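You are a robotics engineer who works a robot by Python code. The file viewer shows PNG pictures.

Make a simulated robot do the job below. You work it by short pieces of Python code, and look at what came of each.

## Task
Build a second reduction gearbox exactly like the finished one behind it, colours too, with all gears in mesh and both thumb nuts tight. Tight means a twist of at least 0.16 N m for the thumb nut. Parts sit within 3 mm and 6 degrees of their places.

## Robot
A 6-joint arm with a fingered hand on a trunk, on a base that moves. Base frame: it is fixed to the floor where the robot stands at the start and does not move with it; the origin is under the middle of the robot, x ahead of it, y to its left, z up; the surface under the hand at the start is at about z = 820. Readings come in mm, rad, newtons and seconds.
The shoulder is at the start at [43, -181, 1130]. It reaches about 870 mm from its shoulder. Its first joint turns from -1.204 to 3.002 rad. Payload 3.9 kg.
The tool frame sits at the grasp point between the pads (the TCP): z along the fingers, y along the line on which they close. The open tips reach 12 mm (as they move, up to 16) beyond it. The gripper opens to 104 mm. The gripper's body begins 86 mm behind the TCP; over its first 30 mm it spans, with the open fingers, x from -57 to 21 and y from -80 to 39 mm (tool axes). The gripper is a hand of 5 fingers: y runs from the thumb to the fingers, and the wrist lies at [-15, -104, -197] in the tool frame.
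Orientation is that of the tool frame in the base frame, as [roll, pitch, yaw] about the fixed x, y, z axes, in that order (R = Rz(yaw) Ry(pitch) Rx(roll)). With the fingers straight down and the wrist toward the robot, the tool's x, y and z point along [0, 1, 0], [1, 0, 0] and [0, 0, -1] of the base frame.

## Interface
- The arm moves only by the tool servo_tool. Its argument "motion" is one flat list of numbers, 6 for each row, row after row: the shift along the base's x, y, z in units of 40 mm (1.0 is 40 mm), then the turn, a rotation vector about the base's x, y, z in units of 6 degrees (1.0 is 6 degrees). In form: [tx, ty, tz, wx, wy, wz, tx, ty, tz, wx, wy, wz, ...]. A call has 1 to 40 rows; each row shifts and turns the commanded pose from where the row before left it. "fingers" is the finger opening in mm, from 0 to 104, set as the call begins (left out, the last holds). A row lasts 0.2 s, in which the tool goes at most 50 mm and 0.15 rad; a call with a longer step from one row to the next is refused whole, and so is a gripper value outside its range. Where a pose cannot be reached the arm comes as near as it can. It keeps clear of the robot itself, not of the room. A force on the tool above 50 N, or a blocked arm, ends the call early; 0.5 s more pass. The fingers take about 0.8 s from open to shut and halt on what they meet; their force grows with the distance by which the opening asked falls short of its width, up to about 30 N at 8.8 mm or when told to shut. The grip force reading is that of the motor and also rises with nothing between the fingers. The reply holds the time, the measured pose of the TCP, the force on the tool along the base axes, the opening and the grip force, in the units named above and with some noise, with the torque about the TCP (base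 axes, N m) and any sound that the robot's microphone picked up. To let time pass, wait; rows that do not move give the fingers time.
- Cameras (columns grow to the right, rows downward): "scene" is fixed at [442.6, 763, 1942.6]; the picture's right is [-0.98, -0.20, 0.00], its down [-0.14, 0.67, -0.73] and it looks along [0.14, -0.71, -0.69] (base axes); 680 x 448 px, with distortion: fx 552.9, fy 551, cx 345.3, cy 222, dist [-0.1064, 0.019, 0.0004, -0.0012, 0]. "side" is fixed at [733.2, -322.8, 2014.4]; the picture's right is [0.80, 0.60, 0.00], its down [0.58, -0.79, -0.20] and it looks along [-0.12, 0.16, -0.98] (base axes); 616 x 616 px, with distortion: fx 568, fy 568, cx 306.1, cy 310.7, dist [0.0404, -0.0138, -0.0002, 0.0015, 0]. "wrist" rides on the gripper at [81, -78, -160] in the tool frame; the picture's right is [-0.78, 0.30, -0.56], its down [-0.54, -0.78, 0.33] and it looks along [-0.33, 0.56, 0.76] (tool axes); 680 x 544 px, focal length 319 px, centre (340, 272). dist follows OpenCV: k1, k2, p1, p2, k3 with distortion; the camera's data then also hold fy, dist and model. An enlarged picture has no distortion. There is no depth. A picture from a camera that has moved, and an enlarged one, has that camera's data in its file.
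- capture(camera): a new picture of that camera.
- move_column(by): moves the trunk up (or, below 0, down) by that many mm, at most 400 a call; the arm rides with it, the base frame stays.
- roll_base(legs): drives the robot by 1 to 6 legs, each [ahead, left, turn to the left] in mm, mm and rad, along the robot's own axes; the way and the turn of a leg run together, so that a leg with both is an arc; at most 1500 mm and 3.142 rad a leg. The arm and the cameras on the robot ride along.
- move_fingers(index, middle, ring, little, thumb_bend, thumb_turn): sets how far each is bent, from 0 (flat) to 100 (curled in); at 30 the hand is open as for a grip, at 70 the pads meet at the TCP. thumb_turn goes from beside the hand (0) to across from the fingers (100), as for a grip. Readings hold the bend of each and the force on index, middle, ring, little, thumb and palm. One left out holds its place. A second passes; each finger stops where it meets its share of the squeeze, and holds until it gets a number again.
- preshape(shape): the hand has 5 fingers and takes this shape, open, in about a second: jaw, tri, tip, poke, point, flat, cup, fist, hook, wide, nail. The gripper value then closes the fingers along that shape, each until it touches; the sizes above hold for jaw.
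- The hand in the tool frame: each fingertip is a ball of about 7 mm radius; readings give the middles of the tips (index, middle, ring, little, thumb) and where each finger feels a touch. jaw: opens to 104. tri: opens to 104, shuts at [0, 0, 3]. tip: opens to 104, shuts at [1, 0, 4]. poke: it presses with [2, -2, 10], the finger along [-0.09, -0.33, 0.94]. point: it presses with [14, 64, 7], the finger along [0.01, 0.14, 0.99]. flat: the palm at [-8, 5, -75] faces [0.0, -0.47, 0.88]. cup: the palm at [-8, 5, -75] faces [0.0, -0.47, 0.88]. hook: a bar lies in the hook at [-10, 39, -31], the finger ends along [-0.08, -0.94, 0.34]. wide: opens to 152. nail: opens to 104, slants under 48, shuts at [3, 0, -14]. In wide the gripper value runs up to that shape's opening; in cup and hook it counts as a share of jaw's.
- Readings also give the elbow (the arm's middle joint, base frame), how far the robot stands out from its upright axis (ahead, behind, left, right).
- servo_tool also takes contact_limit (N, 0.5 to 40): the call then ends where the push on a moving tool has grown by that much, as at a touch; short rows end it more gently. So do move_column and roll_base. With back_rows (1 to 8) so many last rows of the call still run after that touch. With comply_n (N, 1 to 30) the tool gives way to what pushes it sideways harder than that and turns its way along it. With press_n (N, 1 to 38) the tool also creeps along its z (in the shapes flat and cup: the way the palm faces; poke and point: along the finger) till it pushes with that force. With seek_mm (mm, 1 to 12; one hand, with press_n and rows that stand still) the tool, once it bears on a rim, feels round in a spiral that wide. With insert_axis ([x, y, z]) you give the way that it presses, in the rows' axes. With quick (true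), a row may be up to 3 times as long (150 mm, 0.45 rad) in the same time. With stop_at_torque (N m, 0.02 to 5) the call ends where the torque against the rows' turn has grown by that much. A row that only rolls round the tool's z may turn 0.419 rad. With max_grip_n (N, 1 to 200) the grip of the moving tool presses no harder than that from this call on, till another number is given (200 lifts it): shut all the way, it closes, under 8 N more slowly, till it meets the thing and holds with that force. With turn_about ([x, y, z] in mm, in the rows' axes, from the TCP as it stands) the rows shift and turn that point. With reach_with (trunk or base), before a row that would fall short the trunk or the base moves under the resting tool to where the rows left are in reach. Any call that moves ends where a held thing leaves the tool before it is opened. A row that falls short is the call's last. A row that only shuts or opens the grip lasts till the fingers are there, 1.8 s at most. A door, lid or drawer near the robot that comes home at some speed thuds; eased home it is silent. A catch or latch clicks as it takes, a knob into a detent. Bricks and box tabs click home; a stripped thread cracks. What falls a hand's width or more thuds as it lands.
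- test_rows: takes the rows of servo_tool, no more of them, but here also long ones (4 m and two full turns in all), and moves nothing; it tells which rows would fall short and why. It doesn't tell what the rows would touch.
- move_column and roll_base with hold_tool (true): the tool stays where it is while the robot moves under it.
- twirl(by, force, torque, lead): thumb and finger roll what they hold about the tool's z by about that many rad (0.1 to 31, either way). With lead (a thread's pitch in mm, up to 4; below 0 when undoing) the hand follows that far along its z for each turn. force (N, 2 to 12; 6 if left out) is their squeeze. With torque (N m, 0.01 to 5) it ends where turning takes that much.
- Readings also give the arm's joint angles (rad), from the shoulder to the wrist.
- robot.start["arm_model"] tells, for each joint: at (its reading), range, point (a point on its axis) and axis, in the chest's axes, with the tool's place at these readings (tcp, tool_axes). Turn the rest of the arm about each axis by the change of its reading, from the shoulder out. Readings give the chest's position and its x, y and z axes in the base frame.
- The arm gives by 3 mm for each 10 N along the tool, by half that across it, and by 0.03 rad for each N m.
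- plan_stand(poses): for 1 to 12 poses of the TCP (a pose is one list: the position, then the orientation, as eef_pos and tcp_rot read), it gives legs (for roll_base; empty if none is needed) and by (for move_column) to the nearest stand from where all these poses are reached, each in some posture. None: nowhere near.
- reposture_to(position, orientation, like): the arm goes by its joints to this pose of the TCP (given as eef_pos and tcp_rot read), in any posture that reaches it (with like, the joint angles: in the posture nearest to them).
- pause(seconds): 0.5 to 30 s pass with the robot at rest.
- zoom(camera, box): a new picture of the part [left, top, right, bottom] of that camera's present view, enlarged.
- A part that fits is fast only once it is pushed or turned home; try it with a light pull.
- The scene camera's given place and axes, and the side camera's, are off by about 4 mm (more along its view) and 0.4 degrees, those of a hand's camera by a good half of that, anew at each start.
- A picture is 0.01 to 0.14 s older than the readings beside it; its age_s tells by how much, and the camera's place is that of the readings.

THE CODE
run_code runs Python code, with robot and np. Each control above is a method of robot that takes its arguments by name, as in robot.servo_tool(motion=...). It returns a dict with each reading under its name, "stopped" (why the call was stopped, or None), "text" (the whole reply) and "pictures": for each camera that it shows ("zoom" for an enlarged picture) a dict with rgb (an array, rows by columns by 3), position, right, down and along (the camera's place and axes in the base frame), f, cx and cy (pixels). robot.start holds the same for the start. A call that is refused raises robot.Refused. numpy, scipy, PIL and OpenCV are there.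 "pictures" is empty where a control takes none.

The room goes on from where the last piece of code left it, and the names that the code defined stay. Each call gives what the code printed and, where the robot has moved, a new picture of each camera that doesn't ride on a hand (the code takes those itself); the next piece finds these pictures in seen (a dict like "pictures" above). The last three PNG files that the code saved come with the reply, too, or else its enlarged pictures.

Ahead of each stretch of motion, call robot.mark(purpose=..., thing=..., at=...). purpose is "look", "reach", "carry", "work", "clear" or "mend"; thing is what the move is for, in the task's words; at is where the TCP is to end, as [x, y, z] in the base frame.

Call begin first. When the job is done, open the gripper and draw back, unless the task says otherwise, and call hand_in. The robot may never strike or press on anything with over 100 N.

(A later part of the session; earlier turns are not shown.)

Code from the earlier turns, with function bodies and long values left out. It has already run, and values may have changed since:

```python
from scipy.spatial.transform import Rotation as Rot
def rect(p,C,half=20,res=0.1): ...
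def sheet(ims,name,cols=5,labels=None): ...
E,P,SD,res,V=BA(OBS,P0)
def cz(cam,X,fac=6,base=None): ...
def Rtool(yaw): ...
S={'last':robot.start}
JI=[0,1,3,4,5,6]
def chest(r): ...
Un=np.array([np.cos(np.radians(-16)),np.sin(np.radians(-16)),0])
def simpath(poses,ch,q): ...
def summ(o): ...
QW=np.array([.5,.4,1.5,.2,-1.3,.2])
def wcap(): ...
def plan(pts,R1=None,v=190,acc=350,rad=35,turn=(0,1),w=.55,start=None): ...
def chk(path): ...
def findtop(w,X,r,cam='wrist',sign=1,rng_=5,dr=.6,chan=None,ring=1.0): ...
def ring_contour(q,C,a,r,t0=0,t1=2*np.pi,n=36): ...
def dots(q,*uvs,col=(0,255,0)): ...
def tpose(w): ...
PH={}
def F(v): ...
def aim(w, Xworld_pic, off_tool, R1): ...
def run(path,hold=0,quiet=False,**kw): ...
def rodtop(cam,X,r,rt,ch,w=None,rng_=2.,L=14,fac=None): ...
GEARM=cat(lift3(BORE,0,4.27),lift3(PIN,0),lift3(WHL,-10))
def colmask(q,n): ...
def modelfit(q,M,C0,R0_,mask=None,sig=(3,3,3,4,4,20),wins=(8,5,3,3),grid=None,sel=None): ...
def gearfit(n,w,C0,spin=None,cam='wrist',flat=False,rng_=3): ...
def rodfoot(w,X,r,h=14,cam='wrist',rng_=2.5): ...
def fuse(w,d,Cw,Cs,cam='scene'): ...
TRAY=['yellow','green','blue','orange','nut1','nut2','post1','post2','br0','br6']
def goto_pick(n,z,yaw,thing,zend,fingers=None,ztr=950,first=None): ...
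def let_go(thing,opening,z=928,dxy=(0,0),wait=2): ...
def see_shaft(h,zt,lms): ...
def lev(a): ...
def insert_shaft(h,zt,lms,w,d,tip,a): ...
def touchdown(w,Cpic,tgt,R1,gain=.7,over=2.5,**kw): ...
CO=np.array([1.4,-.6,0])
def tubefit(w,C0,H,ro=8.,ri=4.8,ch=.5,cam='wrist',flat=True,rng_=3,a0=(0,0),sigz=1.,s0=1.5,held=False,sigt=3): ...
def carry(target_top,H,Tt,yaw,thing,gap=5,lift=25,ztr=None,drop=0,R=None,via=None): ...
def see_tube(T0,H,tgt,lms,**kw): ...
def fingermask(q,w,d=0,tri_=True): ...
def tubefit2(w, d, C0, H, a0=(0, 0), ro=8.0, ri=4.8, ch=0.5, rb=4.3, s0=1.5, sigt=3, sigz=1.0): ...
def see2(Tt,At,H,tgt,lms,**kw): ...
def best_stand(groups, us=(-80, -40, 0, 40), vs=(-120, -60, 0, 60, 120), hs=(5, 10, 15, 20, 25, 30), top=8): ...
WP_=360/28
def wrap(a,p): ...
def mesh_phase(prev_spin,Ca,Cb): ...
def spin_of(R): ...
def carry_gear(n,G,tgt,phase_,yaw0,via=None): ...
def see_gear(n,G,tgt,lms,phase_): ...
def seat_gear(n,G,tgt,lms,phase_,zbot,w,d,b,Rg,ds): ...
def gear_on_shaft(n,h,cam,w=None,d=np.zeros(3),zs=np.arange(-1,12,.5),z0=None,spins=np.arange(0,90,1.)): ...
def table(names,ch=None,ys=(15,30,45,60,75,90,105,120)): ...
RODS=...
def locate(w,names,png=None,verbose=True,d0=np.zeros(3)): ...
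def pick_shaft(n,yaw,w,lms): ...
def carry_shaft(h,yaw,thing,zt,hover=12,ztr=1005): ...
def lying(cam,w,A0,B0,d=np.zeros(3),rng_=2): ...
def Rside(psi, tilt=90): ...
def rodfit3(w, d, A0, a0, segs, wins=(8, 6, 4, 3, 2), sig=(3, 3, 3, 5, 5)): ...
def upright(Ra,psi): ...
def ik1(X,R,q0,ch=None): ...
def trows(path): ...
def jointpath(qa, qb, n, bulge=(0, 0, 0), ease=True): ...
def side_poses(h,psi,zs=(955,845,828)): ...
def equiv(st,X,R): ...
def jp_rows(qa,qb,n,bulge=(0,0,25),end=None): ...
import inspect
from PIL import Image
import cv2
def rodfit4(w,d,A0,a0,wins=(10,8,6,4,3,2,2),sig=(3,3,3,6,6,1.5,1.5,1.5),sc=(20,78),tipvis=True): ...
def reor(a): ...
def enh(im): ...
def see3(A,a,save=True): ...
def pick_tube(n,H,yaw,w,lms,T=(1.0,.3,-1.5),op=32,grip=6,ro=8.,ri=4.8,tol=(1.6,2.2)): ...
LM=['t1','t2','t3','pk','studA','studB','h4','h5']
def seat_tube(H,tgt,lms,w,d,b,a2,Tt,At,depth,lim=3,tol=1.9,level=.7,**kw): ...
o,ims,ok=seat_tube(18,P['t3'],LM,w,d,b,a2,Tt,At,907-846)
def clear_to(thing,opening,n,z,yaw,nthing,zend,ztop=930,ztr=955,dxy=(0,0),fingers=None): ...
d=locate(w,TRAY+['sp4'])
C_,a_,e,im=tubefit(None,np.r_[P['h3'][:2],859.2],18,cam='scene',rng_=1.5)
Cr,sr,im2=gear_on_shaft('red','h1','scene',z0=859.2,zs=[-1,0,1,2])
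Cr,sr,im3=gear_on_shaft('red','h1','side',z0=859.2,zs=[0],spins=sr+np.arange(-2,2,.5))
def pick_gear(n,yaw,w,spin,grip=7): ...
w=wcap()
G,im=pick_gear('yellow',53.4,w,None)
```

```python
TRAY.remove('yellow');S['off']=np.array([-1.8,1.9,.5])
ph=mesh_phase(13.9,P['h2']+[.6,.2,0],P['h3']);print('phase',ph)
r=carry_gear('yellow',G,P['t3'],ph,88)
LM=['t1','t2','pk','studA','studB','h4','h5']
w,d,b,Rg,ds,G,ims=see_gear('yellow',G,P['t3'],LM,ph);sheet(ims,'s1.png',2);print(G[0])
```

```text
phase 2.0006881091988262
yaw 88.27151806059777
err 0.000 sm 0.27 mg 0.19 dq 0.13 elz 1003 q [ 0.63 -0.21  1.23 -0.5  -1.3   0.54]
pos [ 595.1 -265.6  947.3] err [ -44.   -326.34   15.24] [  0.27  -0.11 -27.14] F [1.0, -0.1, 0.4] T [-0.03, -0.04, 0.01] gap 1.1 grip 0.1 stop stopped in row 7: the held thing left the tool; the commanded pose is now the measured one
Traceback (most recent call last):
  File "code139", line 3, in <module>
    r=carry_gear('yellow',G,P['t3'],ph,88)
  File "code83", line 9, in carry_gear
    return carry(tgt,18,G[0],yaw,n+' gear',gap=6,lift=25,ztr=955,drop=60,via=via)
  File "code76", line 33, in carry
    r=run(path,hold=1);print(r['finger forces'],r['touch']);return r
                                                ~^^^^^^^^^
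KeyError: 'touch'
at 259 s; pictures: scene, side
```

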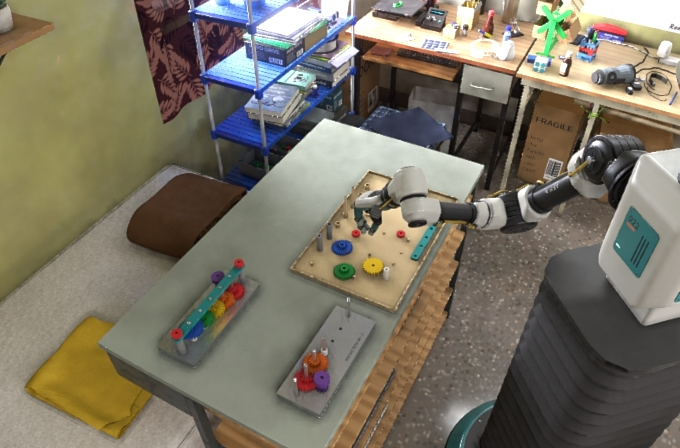

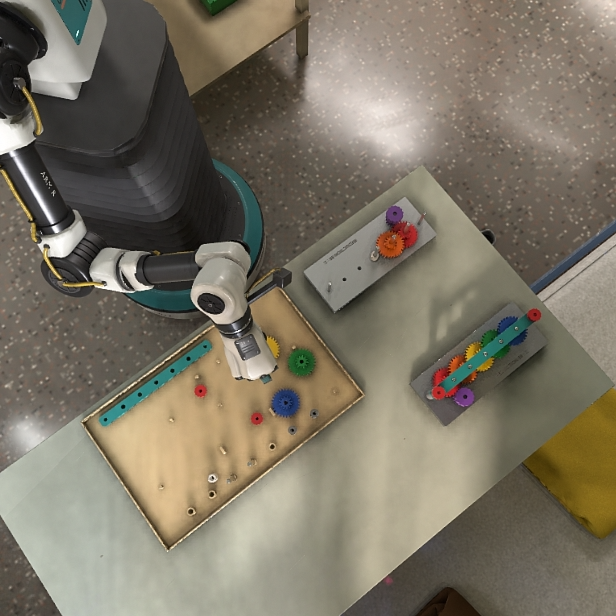

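```python
print(S['last']['text'])
w=wcap();Image.fromarray(w['rgb']).resize((1360,1088)).save('c.png')
m=np.array([575,-235,835.])
sheet([cz('scene',m,7)['rgb'],cz('wrist',m,2.5,w)['rgb']],'s1.png',2)
```

```text
clock: 258.9
eef_pos: [595.1, -265.6, 947.3]
tcp_rot: [3.141, -0.005, 1.067]
ft_force: [1.0, -0.1, 0.4]
ft_torque: [-0.03, -0.04, 0.01]
finger_gap: 1.1
grasp_force: 0.1
shape: tri
bend: [70.0, 70.0, 95.0, 96.0, 68.0, 100.0]
finger forces: [0.0, 0.1, 0.0, 0.0, 0.1, 0.0]
fingertips: [[7.0, 6.3, 3.5], [-8.7, 7.1, 3.4], [-25.3, -6.6, -55.6], [-36.3, -8.0, -62.2], [0.0, -10.8, 2.9]]
joint angles: [0.161, 0.543, 0.0, 1.864, 0.016, -1.634, 0.976]
elbow: [226.9, -323.8, 1022.3]
joints allow a turn about the tool's z of: [0.873, -2.443]
trunk travel left (down, up): [-400.0, 58.0]
robot x, y, heading: [8.2, -40.4, 0.441]
stands out: [481.0, 308.0, 284.0, 511.0]
chest position: [-22.5, -61.3, 1297.1]
chest axes: [[0.9028, 0.43, -0.0093], [-0.43, 0.9028, 0.0047], [0.0104, -0.0002, 0.9999]]
stopped in row 7: the held thing left the tool; the commanded pose is now the measured one
at 259 s; pictures: c.png, s1.png
```

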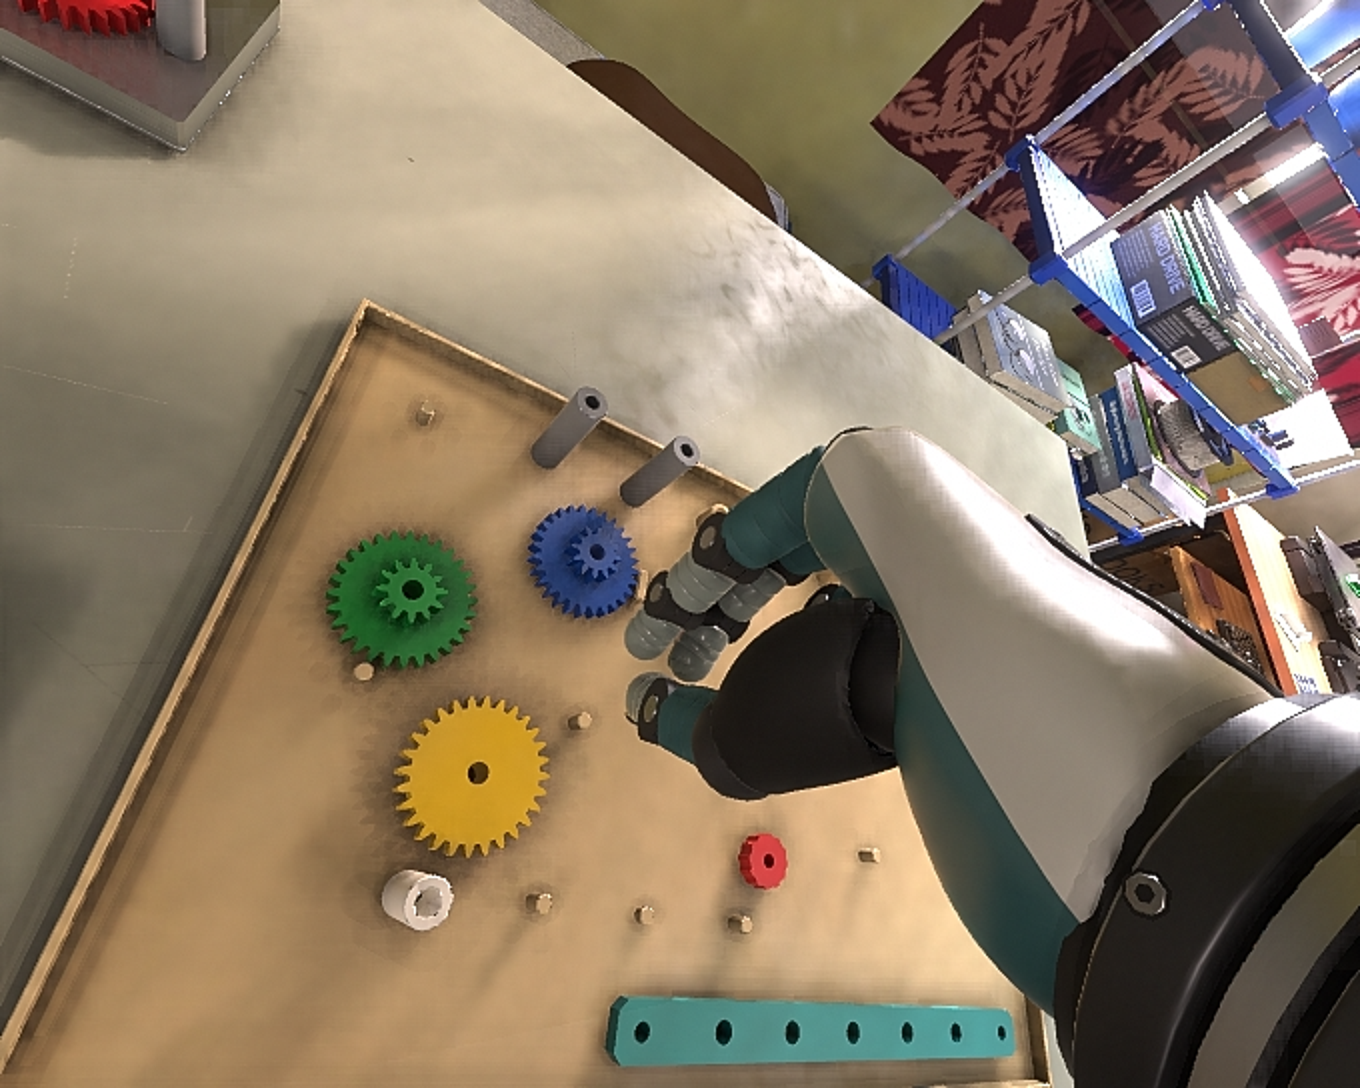

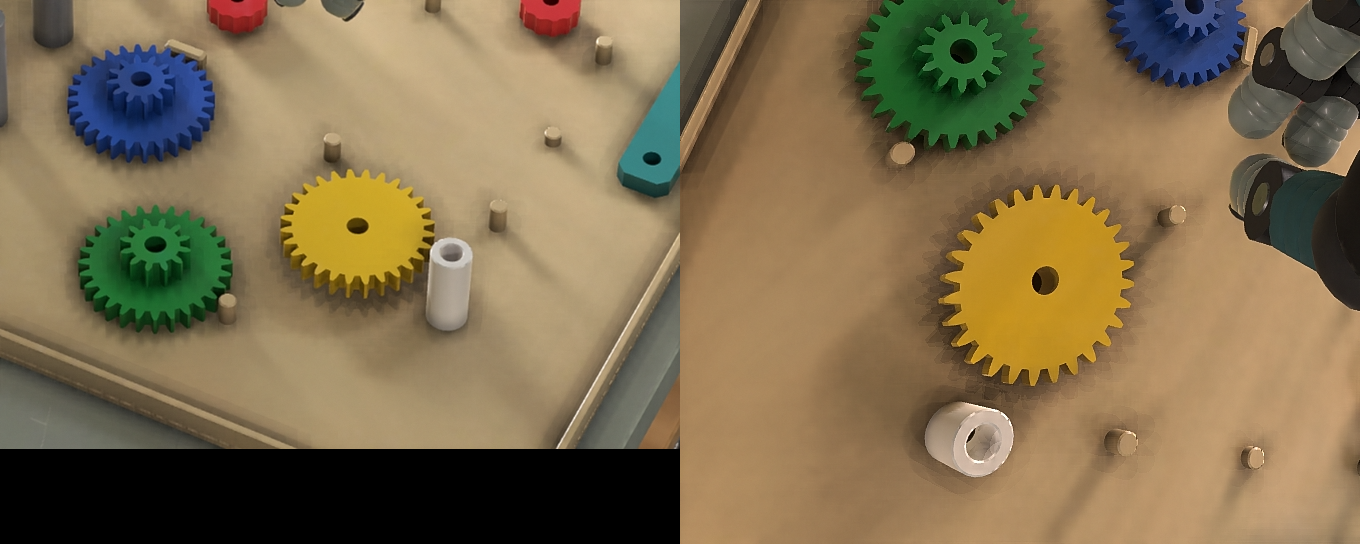

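```python
d=locate(w,['green','blue','nut2','post1','post2','br6','sp4'])
Cy=findtop(w,np.array([573,-238,843.1])+d,4.25,rng_=12)[0]-d;print(Cy)
Cy2=findtop(None,Cy,4.25,cam='scene',rng_=4)[0];print(Cy2)
q=cz('wrist',Cy+d,2.2,w);Image.fromarray(rect(q,Cy+d,110,.25)).save('s1.png')
print('sp4',P['sp4']-Cy,np.degrees(np.arctan2(*(P['sp4']-Cy)[[1,0]])))
def Rtilt(yaw,t):
    # t>0: little-finger side down, t<0: index side down
    R=Rtool(yaw);y=R.apply([0,1.,0]);R2=Rot.from_rotvec(y*np.radians(t))*R
    return R2 if (R2.apply([-1.,0,0])[2]<0)==(t>0) else Rot.from_rotvec(-y*np.radians(t))*R
def tiltscan(X,yaw,ch,ts=np.arange(0,76,5)):
    out={}
    q0,e,sm,pts=ik1(X,Rtool(yaw),QW,ch)
    if e>2e-3:return None
    for sg in(-1,1):
        o=simpath([(X,Rtilt(yaw,sg*t) if t else Rtool(yaw)) for t in ts],ch,q0)
        for t,a in zip(ts,o):out[sg*t]=min(a[2],a[3]) if a[1]<3e-3 else -.1
    return np.array([out[k] for k in sorted(out)])
np.set_printoptions(linewidth=220)
ch=chest(S['last']);print(np.arange(-75,76,15))
for yaw in(0,15,30,45,60,75,90,105,120,135,150):
    o=tiltscan(np.r_[Cy[:2],845],yaw,ch);print(yaw,None if o is None else o[::3])
```

```text
locate [-1.19  1.15  0.65] ['green', 'blue', 'nut2', 'post1', 'post2', 'br6', 'sp4'] res [-0.15  0.06 -0.05 -0.03 -0.02  0.12  0.06 -0.03  0.02 -0.13 -0.06  0.09  0.6  -0.08]
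[ 573.96 -239.84  843.1 ]
[ 573.29 -239.77  843.1 ]
sp4 [-38.74  22.5   17.79] 149.85880314614639
[-75 -60 -45 -30 -15   0  15  30  45  60  75]
0 [-0.1  -0.1  -0.1   0.04  0.07  0.15  0.3   0.45  0.41  0.16 -0.1 ]
15 [-0.1  -0.1  -0.1   0.15  0.16  0.26  0.43  0.43  0.37  0.22 -0.1 ]
30 [-0.1  -0.1   0.07  0.21  0.26  0.38  0.43  0.42  0.33  0.2  -0.1 ]
45 [-0.1  -0.1   0.24  0.32  0.38  0.43  0.42  0.41  0.29  0.08 -0.1 ]
60 [-0.1   0.22  0.33  0.41  0.44  0.42  0.4   0.39  0.24 -0.1   0.02]
75 [ 0.22  0.32  0.39  0.43  0.43  0.4   0.37  0.31  0.17  0.04 -0.1 ]
90 [0.31 0.36 0.4  0.43 0.42 0.38 0.35 0.24 0.15 0.21 0.2 ]
105 [ 0.33  0.34  0.38  0.42  0.4   0.36  0.31  0.24  0.24  0.19 -0.1 ]
120 [ 0.27  0.28  0.35  0.41  0.37  0.34  0.29  0.26  0.2  -0.1  -0.1 ]
135 [ 0.19  0.2   0.35  0.39  0.35  0.32  0.28  0.22  0.04 -0.1  -0.1 ]
150 [ 0.13  0.13  0.35  0.36  0.33  0.3   0.26  0.15 -0.1  -0.1  -0.1 ]
at 259 s; pictures: s1.png
```

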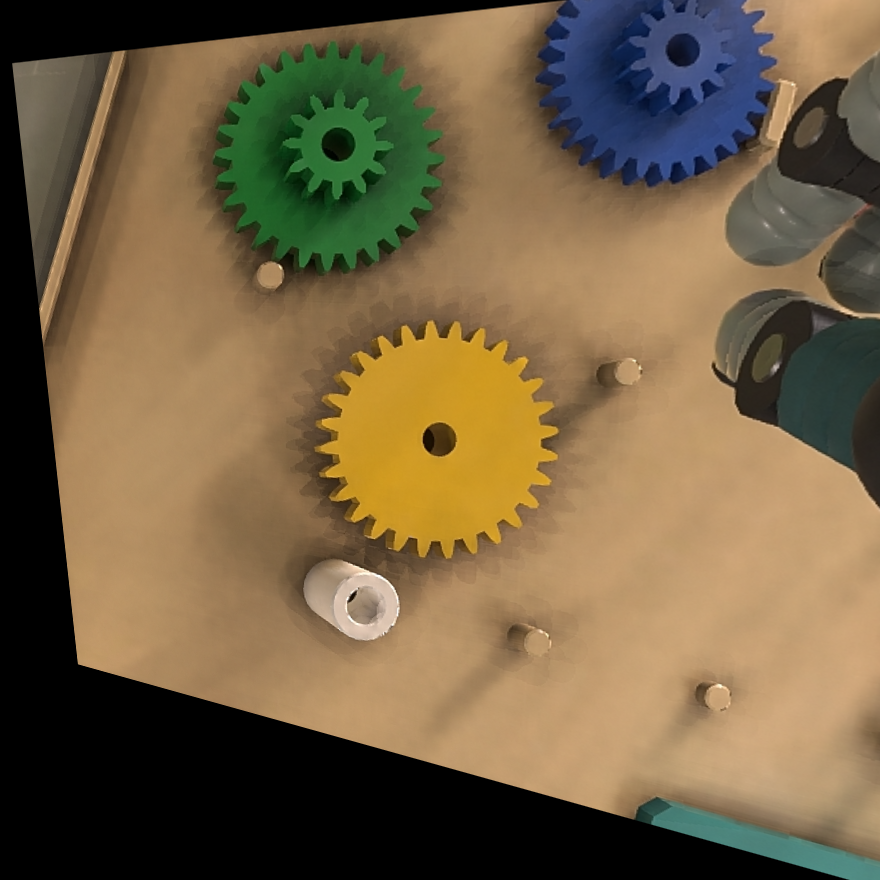

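```python
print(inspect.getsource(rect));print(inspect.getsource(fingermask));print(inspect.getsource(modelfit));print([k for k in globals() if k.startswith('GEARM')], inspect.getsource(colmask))
C0=np.array([580,-340,837.])
q=cz('scene',C0,3.2);im=np.ascontiguousarray(rect(q,C0,190,.4))
n=im.shape[0]//2
for x in range(400,780,50):
    i=int(n-(x-C0[0])/.4);cv2.line(im,(0,i),(12,i),(255,255,255),1);cv2.putText(im,str(x),(14,i+4),cv2.FONT_HERSHEY_SIMPLEX,.4,(255,255,255),1)
for y in range(-500,-160,50):
    j=int(n-(y-C0[1])/.4);cv2.line(im,(j,0),(j,12),(255,255,255),1);cv2.putText(im,str(y),(j-14,24),cv2.FONT_HERSHEY_SIMPLEX,.4,(255,255,255),1)
Image.fromarray(im).save('s1.png')
```

```text
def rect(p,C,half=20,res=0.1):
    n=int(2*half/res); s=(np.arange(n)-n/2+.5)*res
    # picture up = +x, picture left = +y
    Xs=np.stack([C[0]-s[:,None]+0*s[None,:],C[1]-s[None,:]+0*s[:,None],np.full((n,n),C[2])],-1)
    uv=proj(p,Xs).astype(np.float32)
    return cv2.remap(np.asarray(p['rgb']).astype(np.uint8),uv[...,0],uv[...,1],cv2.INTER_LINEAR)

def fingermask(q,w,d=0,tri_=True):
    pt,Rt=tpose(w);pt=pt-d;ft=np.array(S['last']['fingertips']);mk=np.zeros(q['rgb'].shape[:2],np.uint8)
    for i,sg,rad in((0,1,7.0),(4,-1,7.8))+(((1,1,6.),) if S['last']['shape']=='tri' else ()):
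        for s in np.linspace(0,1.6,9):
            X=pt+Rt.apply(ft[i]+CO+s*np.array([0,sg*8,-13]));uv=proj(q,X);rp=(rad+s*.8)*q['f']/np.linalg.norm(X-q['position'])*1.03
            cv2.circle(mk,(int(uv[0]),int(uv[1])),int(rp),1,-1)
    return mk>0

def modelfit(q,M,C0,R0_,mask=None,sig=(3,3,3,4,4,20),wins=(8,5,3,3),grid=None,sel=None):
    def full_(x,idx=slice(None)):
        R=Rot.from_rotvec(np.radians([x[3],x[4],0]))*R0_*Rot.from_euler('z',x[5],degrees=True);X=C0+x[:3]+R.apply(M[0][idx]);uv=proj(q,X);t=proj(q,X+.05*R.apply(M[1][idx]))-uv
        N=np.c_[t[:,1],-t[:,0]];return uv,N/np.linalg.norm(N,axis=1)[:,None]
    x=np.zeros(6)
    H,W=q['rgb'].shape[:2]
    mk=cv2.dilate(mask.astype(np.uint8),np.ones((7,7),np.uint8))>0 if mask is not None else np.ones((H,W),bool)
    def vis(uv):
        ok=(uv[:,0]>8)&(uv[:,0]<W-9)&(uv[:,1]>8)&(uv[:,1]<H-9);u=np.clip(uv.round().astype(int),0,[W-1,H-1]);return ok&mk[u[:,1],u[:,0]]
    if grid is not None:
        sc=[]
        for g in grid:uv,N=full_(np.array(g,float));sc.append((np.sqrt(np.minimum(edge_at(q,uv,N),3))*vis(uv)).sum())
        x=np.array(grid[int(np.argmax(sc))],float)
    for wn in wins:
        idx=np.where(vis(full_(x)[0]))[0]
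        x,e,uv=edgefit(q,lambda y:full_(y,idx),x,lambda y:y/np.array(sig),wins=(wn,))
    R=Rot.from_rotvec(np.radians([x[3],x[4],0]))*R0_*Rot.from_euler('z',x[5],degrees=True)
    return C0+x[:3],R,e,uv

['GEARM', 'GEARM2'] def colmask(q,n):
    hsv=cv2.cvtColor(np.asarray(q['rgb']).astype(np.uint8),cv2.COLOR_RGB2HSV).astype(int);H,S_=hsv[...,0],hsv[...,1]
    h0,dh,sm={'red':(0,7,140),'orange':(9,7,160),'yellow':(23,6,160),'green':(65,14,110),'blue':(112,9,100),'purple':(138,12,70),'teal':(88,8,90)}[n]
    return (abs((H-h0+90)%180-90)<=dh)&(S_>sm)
at 259 s; pictures: s1.png
```

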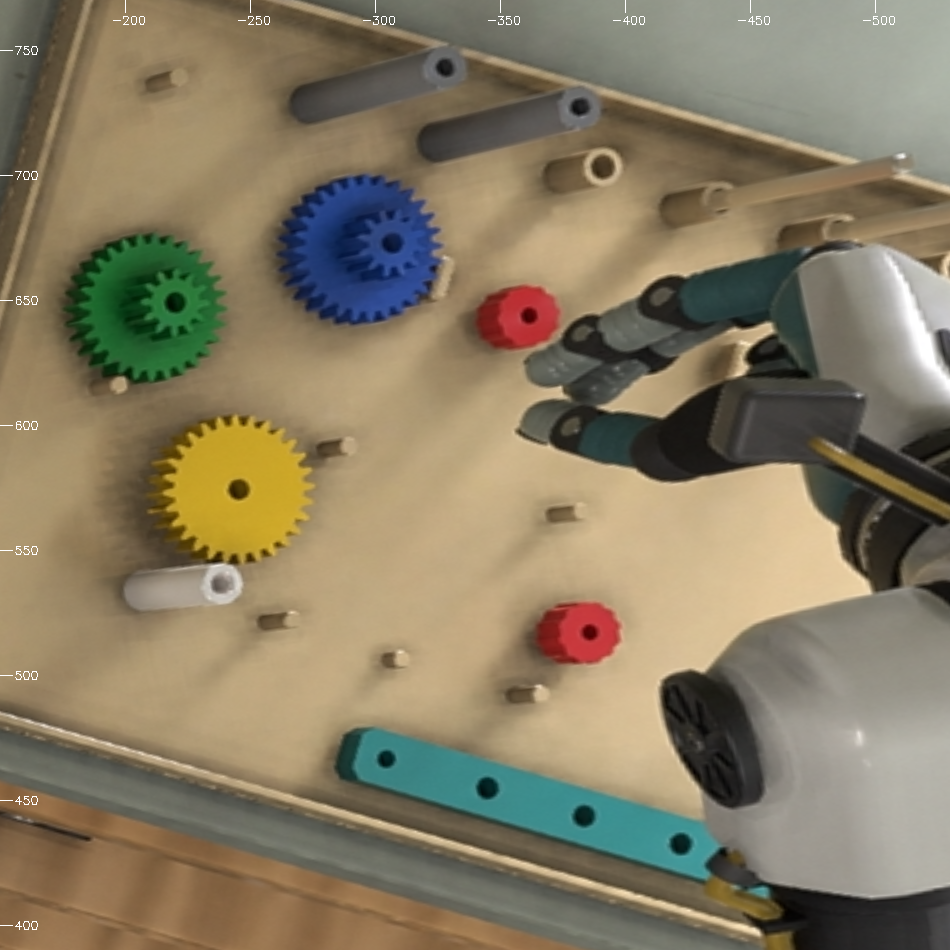

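```python
print(np.unique(GEARM[0][:,2].round(1)),len(GEARM[0]))
iw=GEARM[0][:,2]<-5;ib=np.hypot(*GEARM[0][:,:2].T)<5
WM=(np.vstack([GEARM[0][iw]*[1,1,0],GEARM[0][ib]]),np.vstack([GEARM[1][iw],GEARM[1][ib]]))
def wheelfit(w,C0,R0_=None,cam='wrist',flat=True,spins=np.arange(0,13,1.),sig=None):
    q=cz(cam,C0,3.6 if cam=='wrist' else 12,w);R0_=R0_ or Rot.identity()
    C,R,e,uv=modelfit(q,WM,C0,R0_,colmask(q,'yellow'),sig=sig or ((3,3,.05,.05,.05,200) if flat else (3,3,3,6,6,200)),grid=[[i,j,0,0,0,s] for s in spins for i in(-1.5,0,1.5) for j in(-1.5,0,1.5)])
    print(cam,'wheel',C,'normal',R.apply([0,0,1.]),'spin',round(spin_of(R)%WP_,2),'fit',round(e,2));return C,R,dots(q,uv)
Cw,Rw,im=wheelfit(w,Cy+d,flat=False);Cs,Rs,im2=wheelfit(None,Cy,cam='scene');print(Cw-d);sheet([im,im2],'s1.png',2)
Cy=np.r_[Cs[:2],843.1]
R1=Rtilt(105,50);g=Cy+[0,0,-5]-R1.apply([3,0,3.5])
pa=plan([g+[0,0,60],g+[0,0,22]],R1,v=120,turn=(0,.8));pb=plan([g],start=pa[-1],v=50)
R2=Rtilt(110,-64);g2=np.array([572,-345,853.])
pc=plan([g+[0,0,40]],start=pb[-1],v=50)
print(trows(pa+pb)[:100]);print(summ(simpath(pa+pb,ch,np.array(S['last']['joint angles'])[JI])))
n=24;pd=[]
for k in range(1,n+1):
    t=k/n;s=t-np.sin(2*np.pi*t)/(2*np.pi)*.8;pd.append((pc[-1][0]*(1-s)+(g2+[0,0,22])*s,Rtilt(105+5*s,50-114*s+1e-6)))
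pe=plan([g2],start=pd[-1],v=50)
al=pa+pb+pc+pd+pe;print(len(al));print(summ(simpath(al,ch,np.array(S['last']['joint angles'])[JI])))
print(trows([pa[len(pa)//2],pa[-1],pb[-1],pc[-1]]+pd+[pe[-1]])[:300]);print(np.round(g2+R2.apply([81,-78,-160])),(g2+R2.apply([81,-78,-160]))@Un)
o=simpath(al,ch,np.array(S['last']['joint angles'])[JI]);print('elbow',[np.round(a[5]) for a in o[::8]],np.round(o[-1][5]))
```

```text
[-10.   0.] 436
wrist wheel [ 572.79 -238.29  844.86] normal [ 0. -0.  1.] spin 4.37 fit 0.47
scene wheel [ 573.23 -239.46  843.1 ] normal [-0.    0.02  1.  ] spin 2.7 fit 0.49
[ 573.98 -239.44  844.21]
every row is in reach
fingertips at the last pose, as now bent (base frame): [[578.0, -233.0, 842.0]
err 0.000 sm 0.18 mg 0.40 dq 0.26 elz 1024 q [ 0.03  0.88  1.21  1.95 -0.88 -0.29]
59
err 0.000 sm 0.18 mg 0.40 dq 0.26 elz 987 q [-0.13  0.37  1.49 -0.91 -0.91  0.28]
every row is in reach
fingertips at the last pose, as now bent (base frame): [[577.0, -341.0, 845.0], [580.0, -348.0, 860.0], [551.0, -309.0, 901.0], [550.0, -308.0, 913.0], [563.0, -349.0, 852.0]]
[ 437. -203.  850.] 476.4344749261028
elbow [array([ 227., -331., 1024.]), array([ 199., -456., 1112.]), array([ 224., -446., 1114.]), array([ 226., -430., 1096.]), array([ 223., -447., 1115.]), array([ 201., -467., 1129.]), array([ 143., -346., 1002.]), array([ 127., -321.,  989.])] [ 127. -316.  987.]
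at 259 s; pictures: scene, side, s1.png
```

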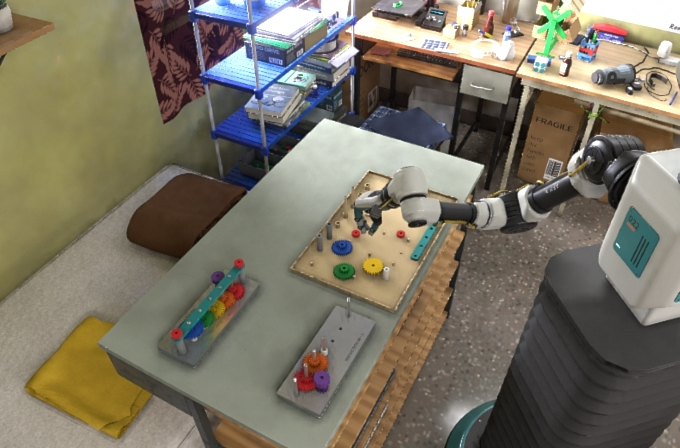

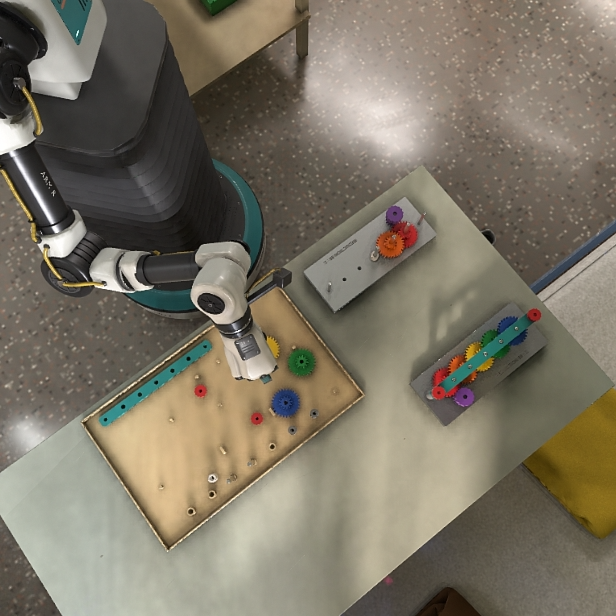

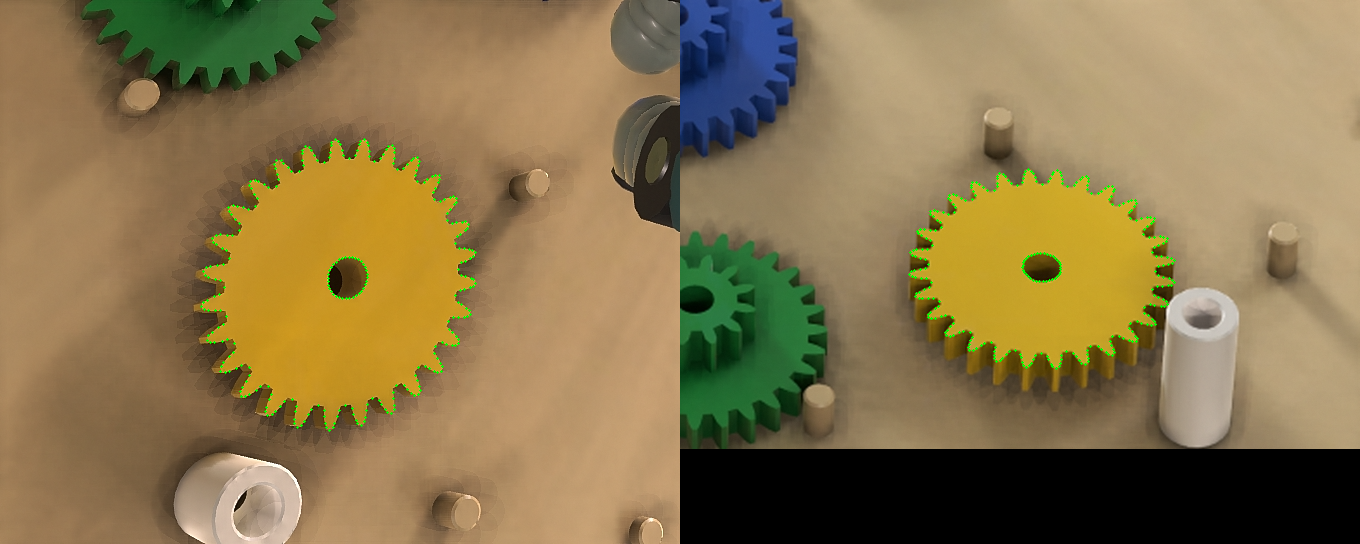

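```python
robot.mark(purpose='mend',thing='yellow gear',at=F(g))
r=robot.preshape(shape='nail');S['last']=r
off=np.array([-1.2,1.5,.5])
pa=plan([g+off+[0,0,65],g+off+[0,0,20]],R1,v=120,turn=(0,.8),w=.6);assert chk(pa)
r=run(pa,fingers=76,hold=1);print(r['fingertips'],r['finger forces'],CO)
w=wcap();pt,Rt=tpose(w);Cw,Rw,im=wheelfit(w,Cy+[-1,1,.5],flat=False);ft=np.array(r['fingertips'])
for i in(0,4):print('ball - wheel top',pt+Rt.apply(ft[i]+CO)-Cw)
print('cmd-true',S['cmd'][0]-pt+Cw-Cy)
sheet([im,cz('scene',Cy+[0,-20,20],7)['rgb'],w['rgb'],cz('side',Cy+[0,-20,20],7)['rgb']],'s1.png',2)
```

```text
err 0.000 sm 0.17 mg 0.40 dq 0.28 elz 1025 q [-0.03  0.94  1.3   1.98 -0.84 -0.23]
pos [ 573.1 -240.9  859.2] err [-0.12  1.52  0.65] [-0.15  0.21  0.08] F [0.5, -0.6, -0.1] T [0.01, 0.0, 0.0] gap 73.9 grip 0.1 stop None
[[0.0, 45.2, 4.5], [-9.2, -3.8, -47.0], [-25.4, -7.4, -54.6], [-37.5, -7.9, -61.8], [0.0, -45.8, 3.1]] [0.1, 0.1, 0.0, 0.0, 0.0, 0.0] [ 1.4 -0.6  0. ]
wrist wheel [ 569.99 -241.89  846.91] normal [-0.01  0.08  1.  ] spin 1.78 fit 1.0
ball - wheel top [44.56 16.36  9.35]
ball - wheel top [-43.07  -8.19  10.77]
cmd-true [-2.61 -3.59  4.02]
at 265 s; pictures: scene, side, s1.png
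```

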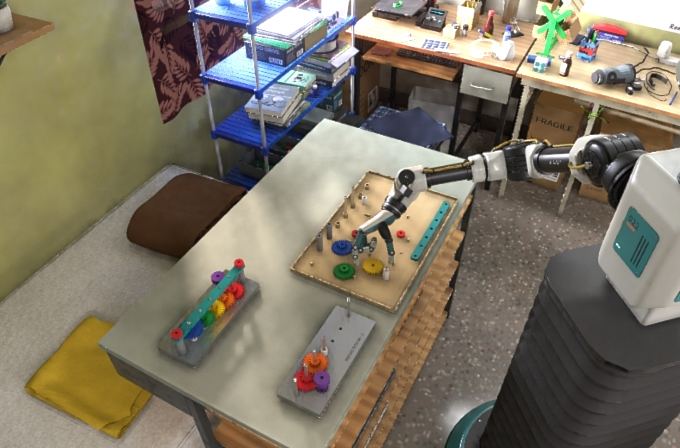

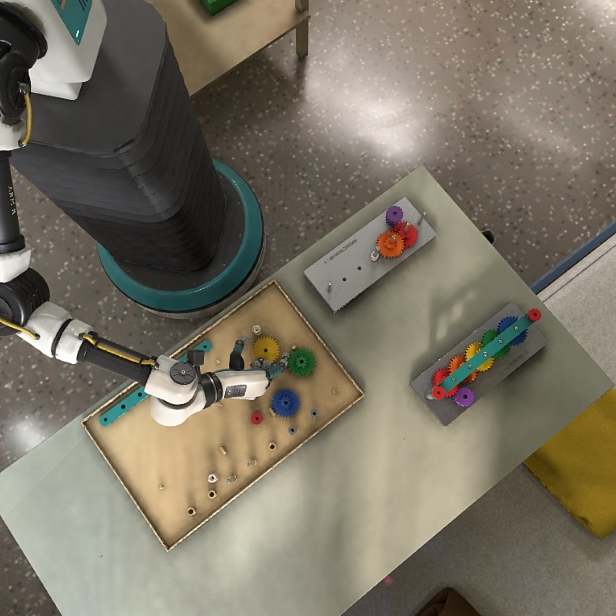

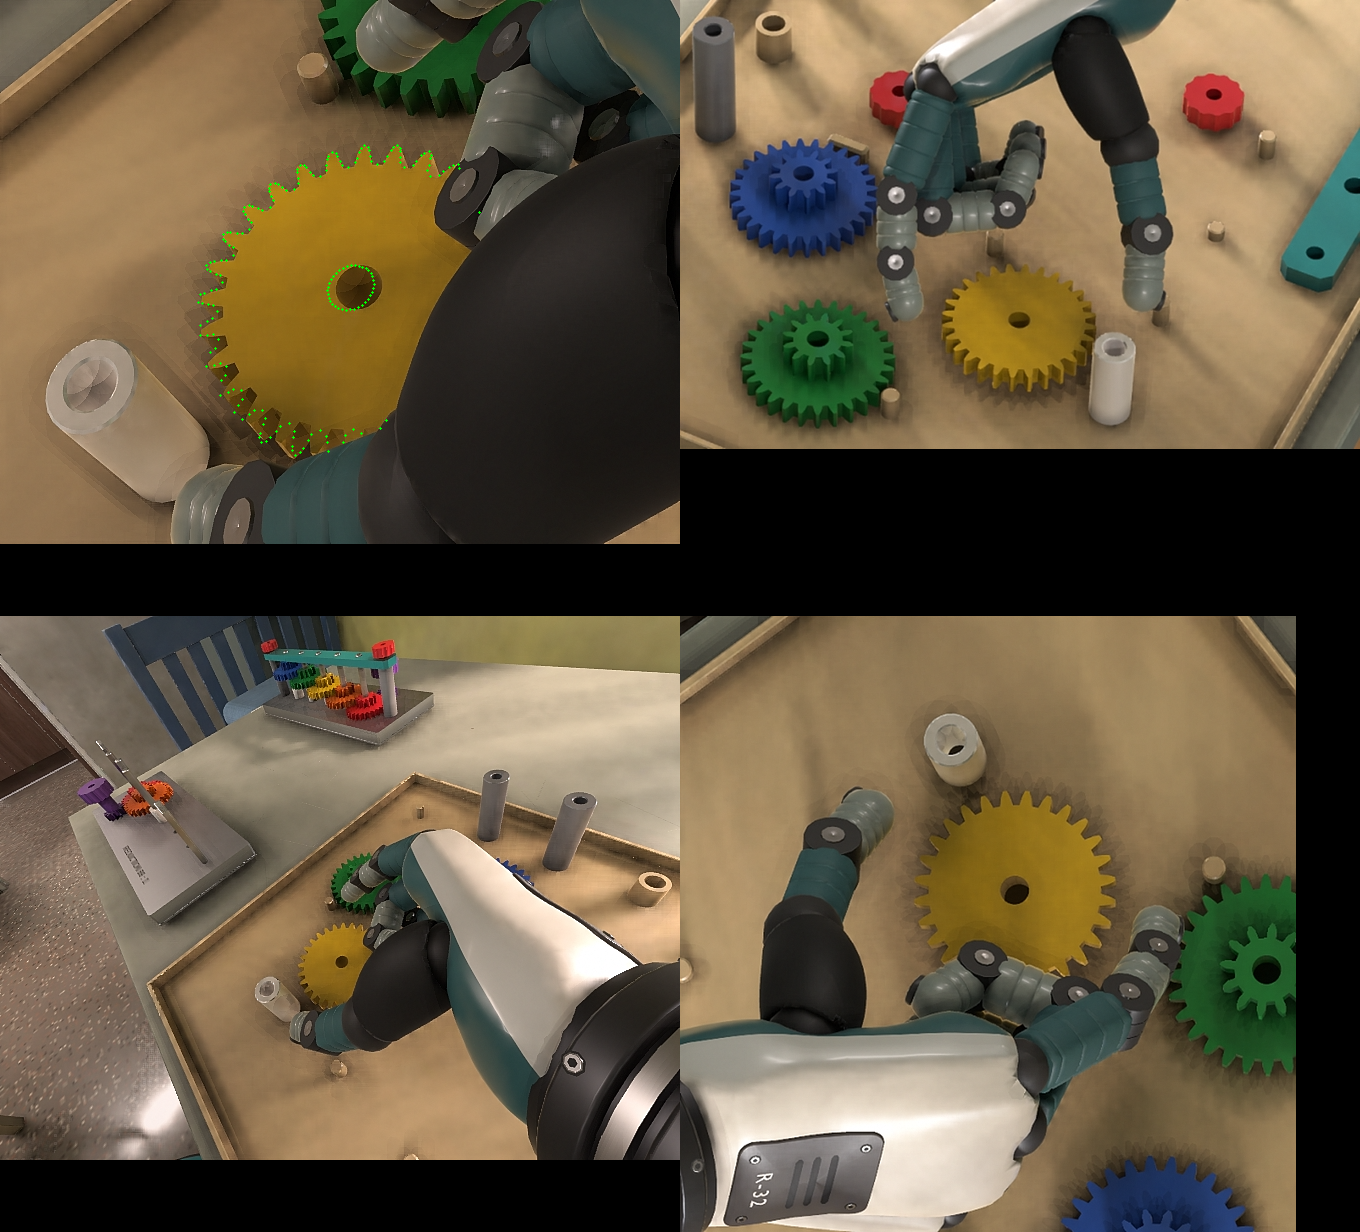

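```python
d=locate(w,['sp4','post1','post2']);C1=findtop(w,Cy+d,4.25,rng_=5)[0];print(C1-d-Cy)
Cw,Rw,im=wheelfit(w,C1,sig=(2,2,2,.5,.5,200));print(Cw-d-Cy)
for i in(0,4):print('ball - wheel top',pt+Rt.apply(ft[i]+CO)-Cw)
print('cmd-true',S['cmd'][0]-pt+Cw-Cy)
Image.fromarray(im).save('s1.png')
```

```text
locate [-2.91 -1.35  0.57] ['sp4', 'post1', 'post2'] res [-0.01 -0.12  0.17  0.25 -0.14 -0.03]
[ 1.34 -0.84  0.  ]
wrist wheel [ 571.56 -241.8   844.08] normal [0. 0. 1.] spin 4.46 fit 0.45
[ 1.24 -0.98  0.41]
ball - wheel top [42.98 16.26 12.18]
ball - wheel top [-44.64  -8.29  13.6 ]
cmd-true [-1.04 -3.5   1.19]
at 265 s; pictures: s1.png
```

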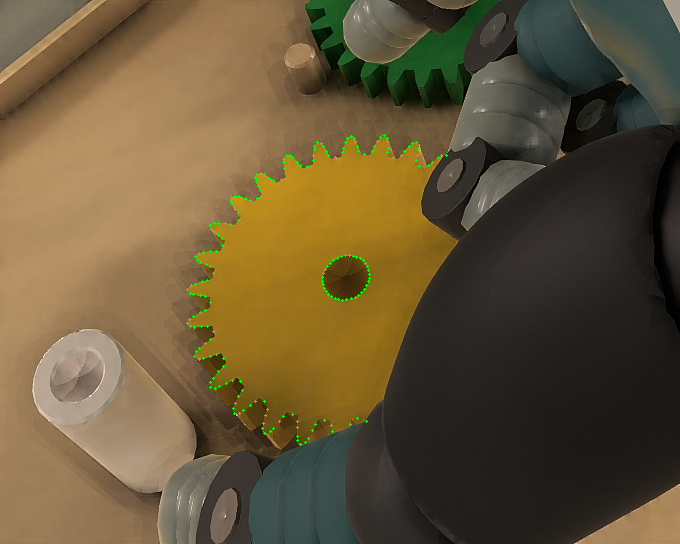

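```python
c,Rc=S['cmd'];dv=np.array([.8,-4.0,-17.4])
r=run([(c+dv*[min(1,f*2),min(1,f*2),f],Rc) for f in(.08,.25,.48,.7,.88,1)],fingers=68,contact_limit=2,hold=1);print(r['fingertips'],r['finger forces'])
w=wcap();pt,Rt=tpose(w);C1=findtop(w,Cw,4.25,rng_=5)[0];Cw,Rw,im=wheelfit(w,C1,sig=(2,2,2,.5,.5,200));ft=np.array(r['fingertips'])
for i in(0,4):print('ball - wheel top',pt+Rt.apply(ft[i]+CO)-Cw)
def balls(q,w,ft,d=0,idx=(0,4)):
    pt,Rt=tpose(w);out=[]
    for i in idx:
        X=pt-d+Rt.apply(ft[i]+CO);v=X-q['position'];out.append(ring_contour(q,X,v/np.linalg.norm(v),7.2,n=24)[0])
    return out
dd=Cw-Cy;qs=cz('scene',Cy,12);qd=cz('side',Cy,12);qw=cz('wrist',Cw,3,w)
sheet([dots(qw,*balls(qw,w,ft)),dots(qs,*balls(qs,w,ft,dd)),im,dots(qd,*balls(qd,w,ft,dd))],'s1.png',2)
```

```text
pos [ 572.4 -242.9  842.5] err [-1.62  3.52  1.35] [-0.15  0.21  0.08] F [0.1, -0.2, -0.3] T [0.01, 0.02, -0.02] gap 67.1 grip 0.1 stop None
[[-0.6, 41.0, 1.4], [-9.2, -3.8, -47.0], [-25.4, -7.4, -54.6], [-35.8, -8.0, -62.2], [0.2, -40.9, 0.0]] [0.1, 0.0, 0.0, 0.0, 0.0, 0.1]
wrist wheel [ 571.03 -241.26  845.35] normal [ 0. -0.  1.] spin 4.53 fit 0.47
ball - wheel top [39.52  9.41 -3.6 ]
ball - wheel top [-39.43 -12.35  -1.68]
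at 267 s; pictures: scene, side, s1.png
```

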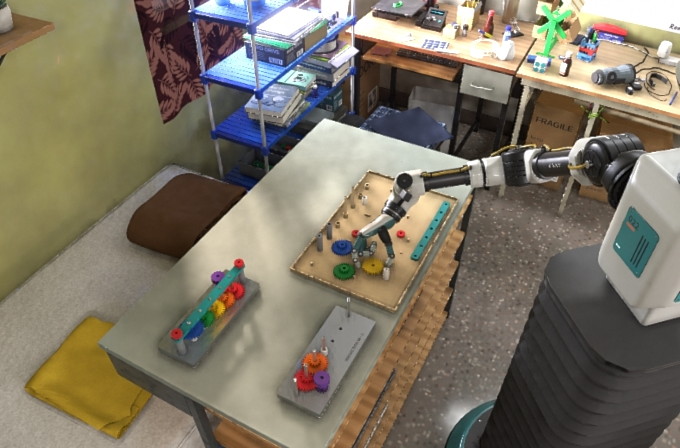

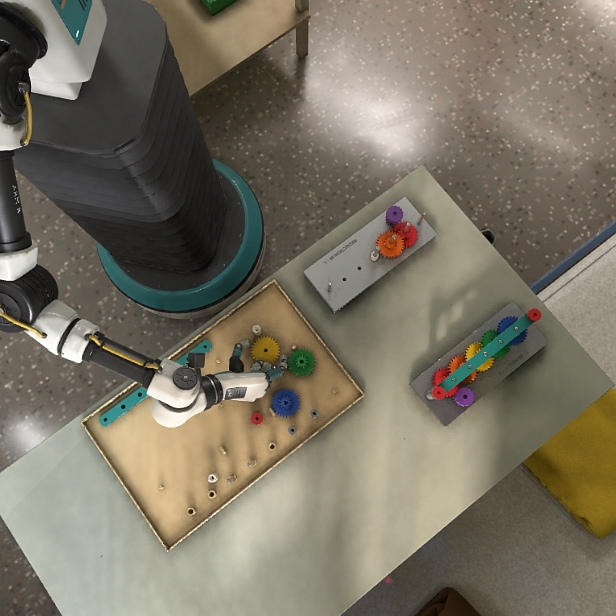

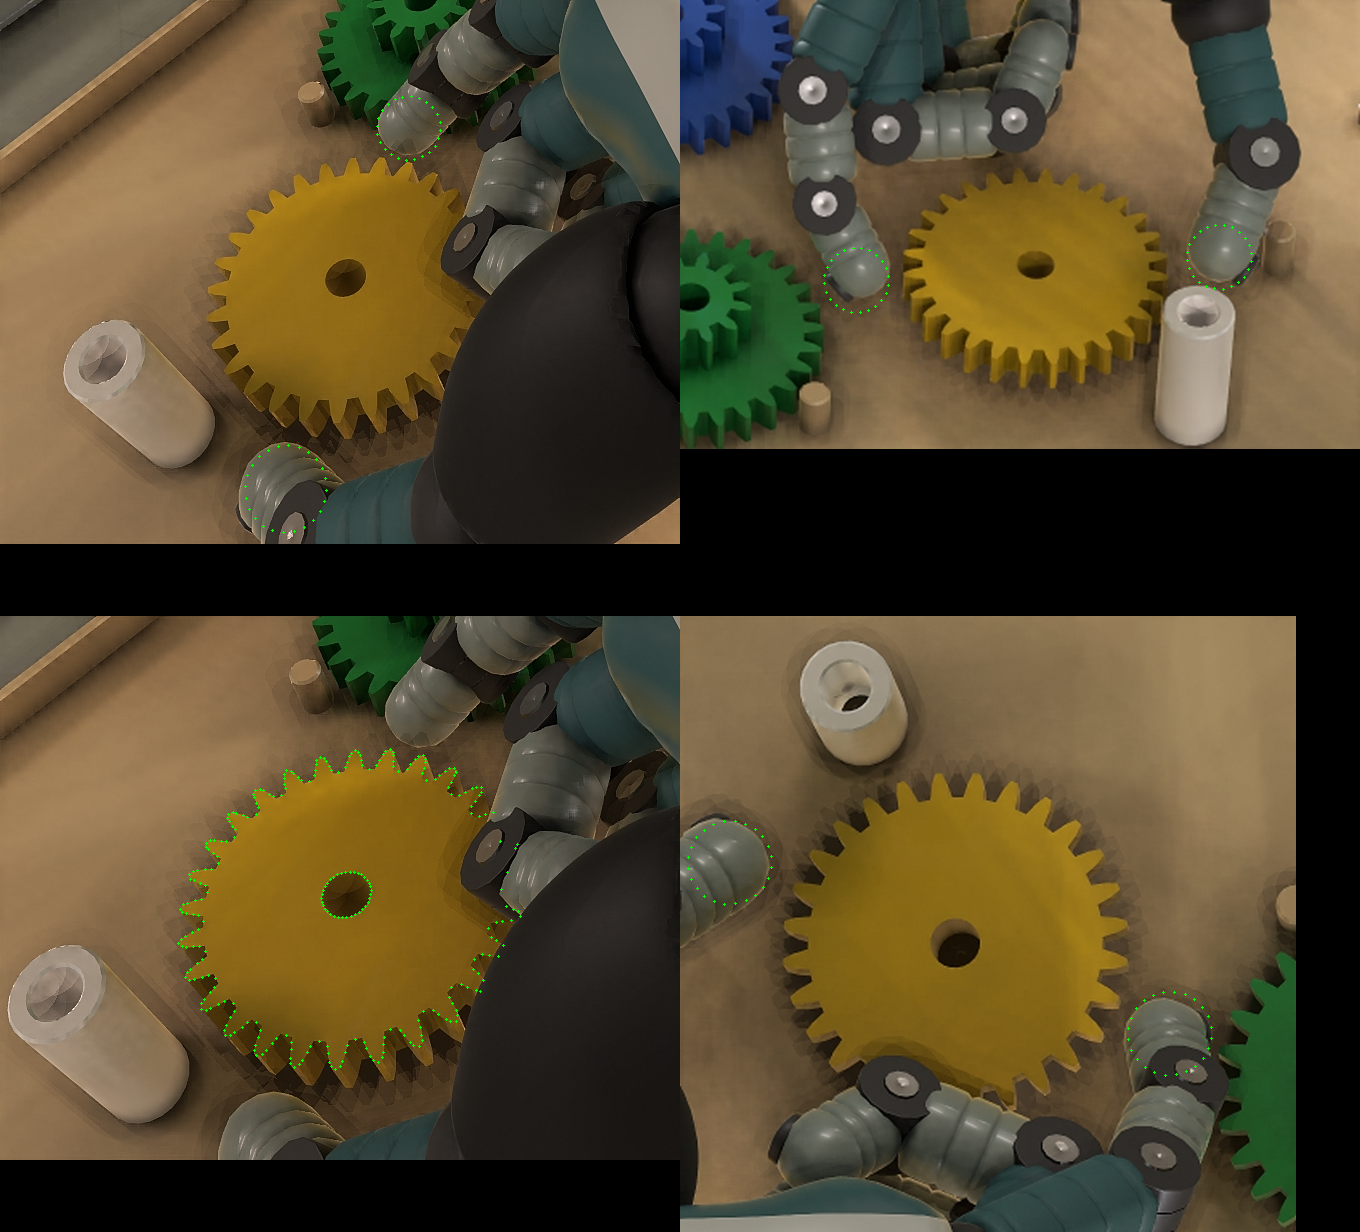

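```python
e_=np.array([np.cos(np.radians(105)),np.sin(np.radians(105)),0])
c,Rc=S['cmd'];dv=e_*4.5+[0,0,-6.5]
r=run([(c+dv*f,Rc) for f in(.12,.4,.7,.92,1)],fingers=63,contact_limit=1.5,hold=1);print(r['fingertips'],r['finger forces'])
w=wcap();pt,Rt=tpose(w);C1=findtop(w,Cw,4.25,rng_=5)[0];Cw,Rw,im=wheelfit(w,C1,sig=(2,2,2,.5,.5,200));ft=np.array(r['fingertips'])
for i in(0,4):print('ball - wheel top',pt+Rt.apply(ft[i]+CO)-Cw)
Cs=wheelfit(None,Cy,cam='scene')[0];Cd=wheelfit(None,Cy,cam='side')[0]
qs=cz('scene',Cy,14);qd=cz('side',Cy,12);qw=cz('wrist',Cw,3,w)
sheet([dots(qw,*balls(qw,w,ft)),dots(qs,*balls(qs,w,ft,Cw-Cs)),im,dots(qd,*balls(qd,w,ft,Cw-Cd))],'s1.png',2)
```

```text
pos [ 572.5 -241.9  839.6] err [-0.36  0.17  4.95] [-0.19  0.12 -0.  ] F [0.7, -0.1, 0.3] T [-0.02, -0.03, 0.02] gap 62.6 grip 0.0 stop stopped in row 4: the force on the tool changed by as much as was asked; the commanded pose now lies on the row's line, as far along as the tool got
[[0.0, 38.9, -2.5], [-9.2, -3.8, -47.0], [-25.4, -7.4, -54.6], [-35.8, -8.0, -62.2], [-0.4, -39.7, -4.3]] [0.1, 0.0, 0.0, 1.2, 0.0, 0.0]
wrist wheel [ 572.45 -240.25  845.56] normal [-0.  0.  1.] spin 4.46 fit 0.48
ball - wheel top [38.52  7.82 -3.16]
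ball - wheel top [-37.   -14.03  -1.97]
scene wheel [ 573.72 -239.54  843.1 ] normal [-0.  0.  1.] spin 4.43 fit 0.49
side wheel [ 573.9  -239.84  843.11] normal [ 0. -0.  1.] spin 4.44 fit 0.49
at 268 s; pictures: scene, side, s1.png
```

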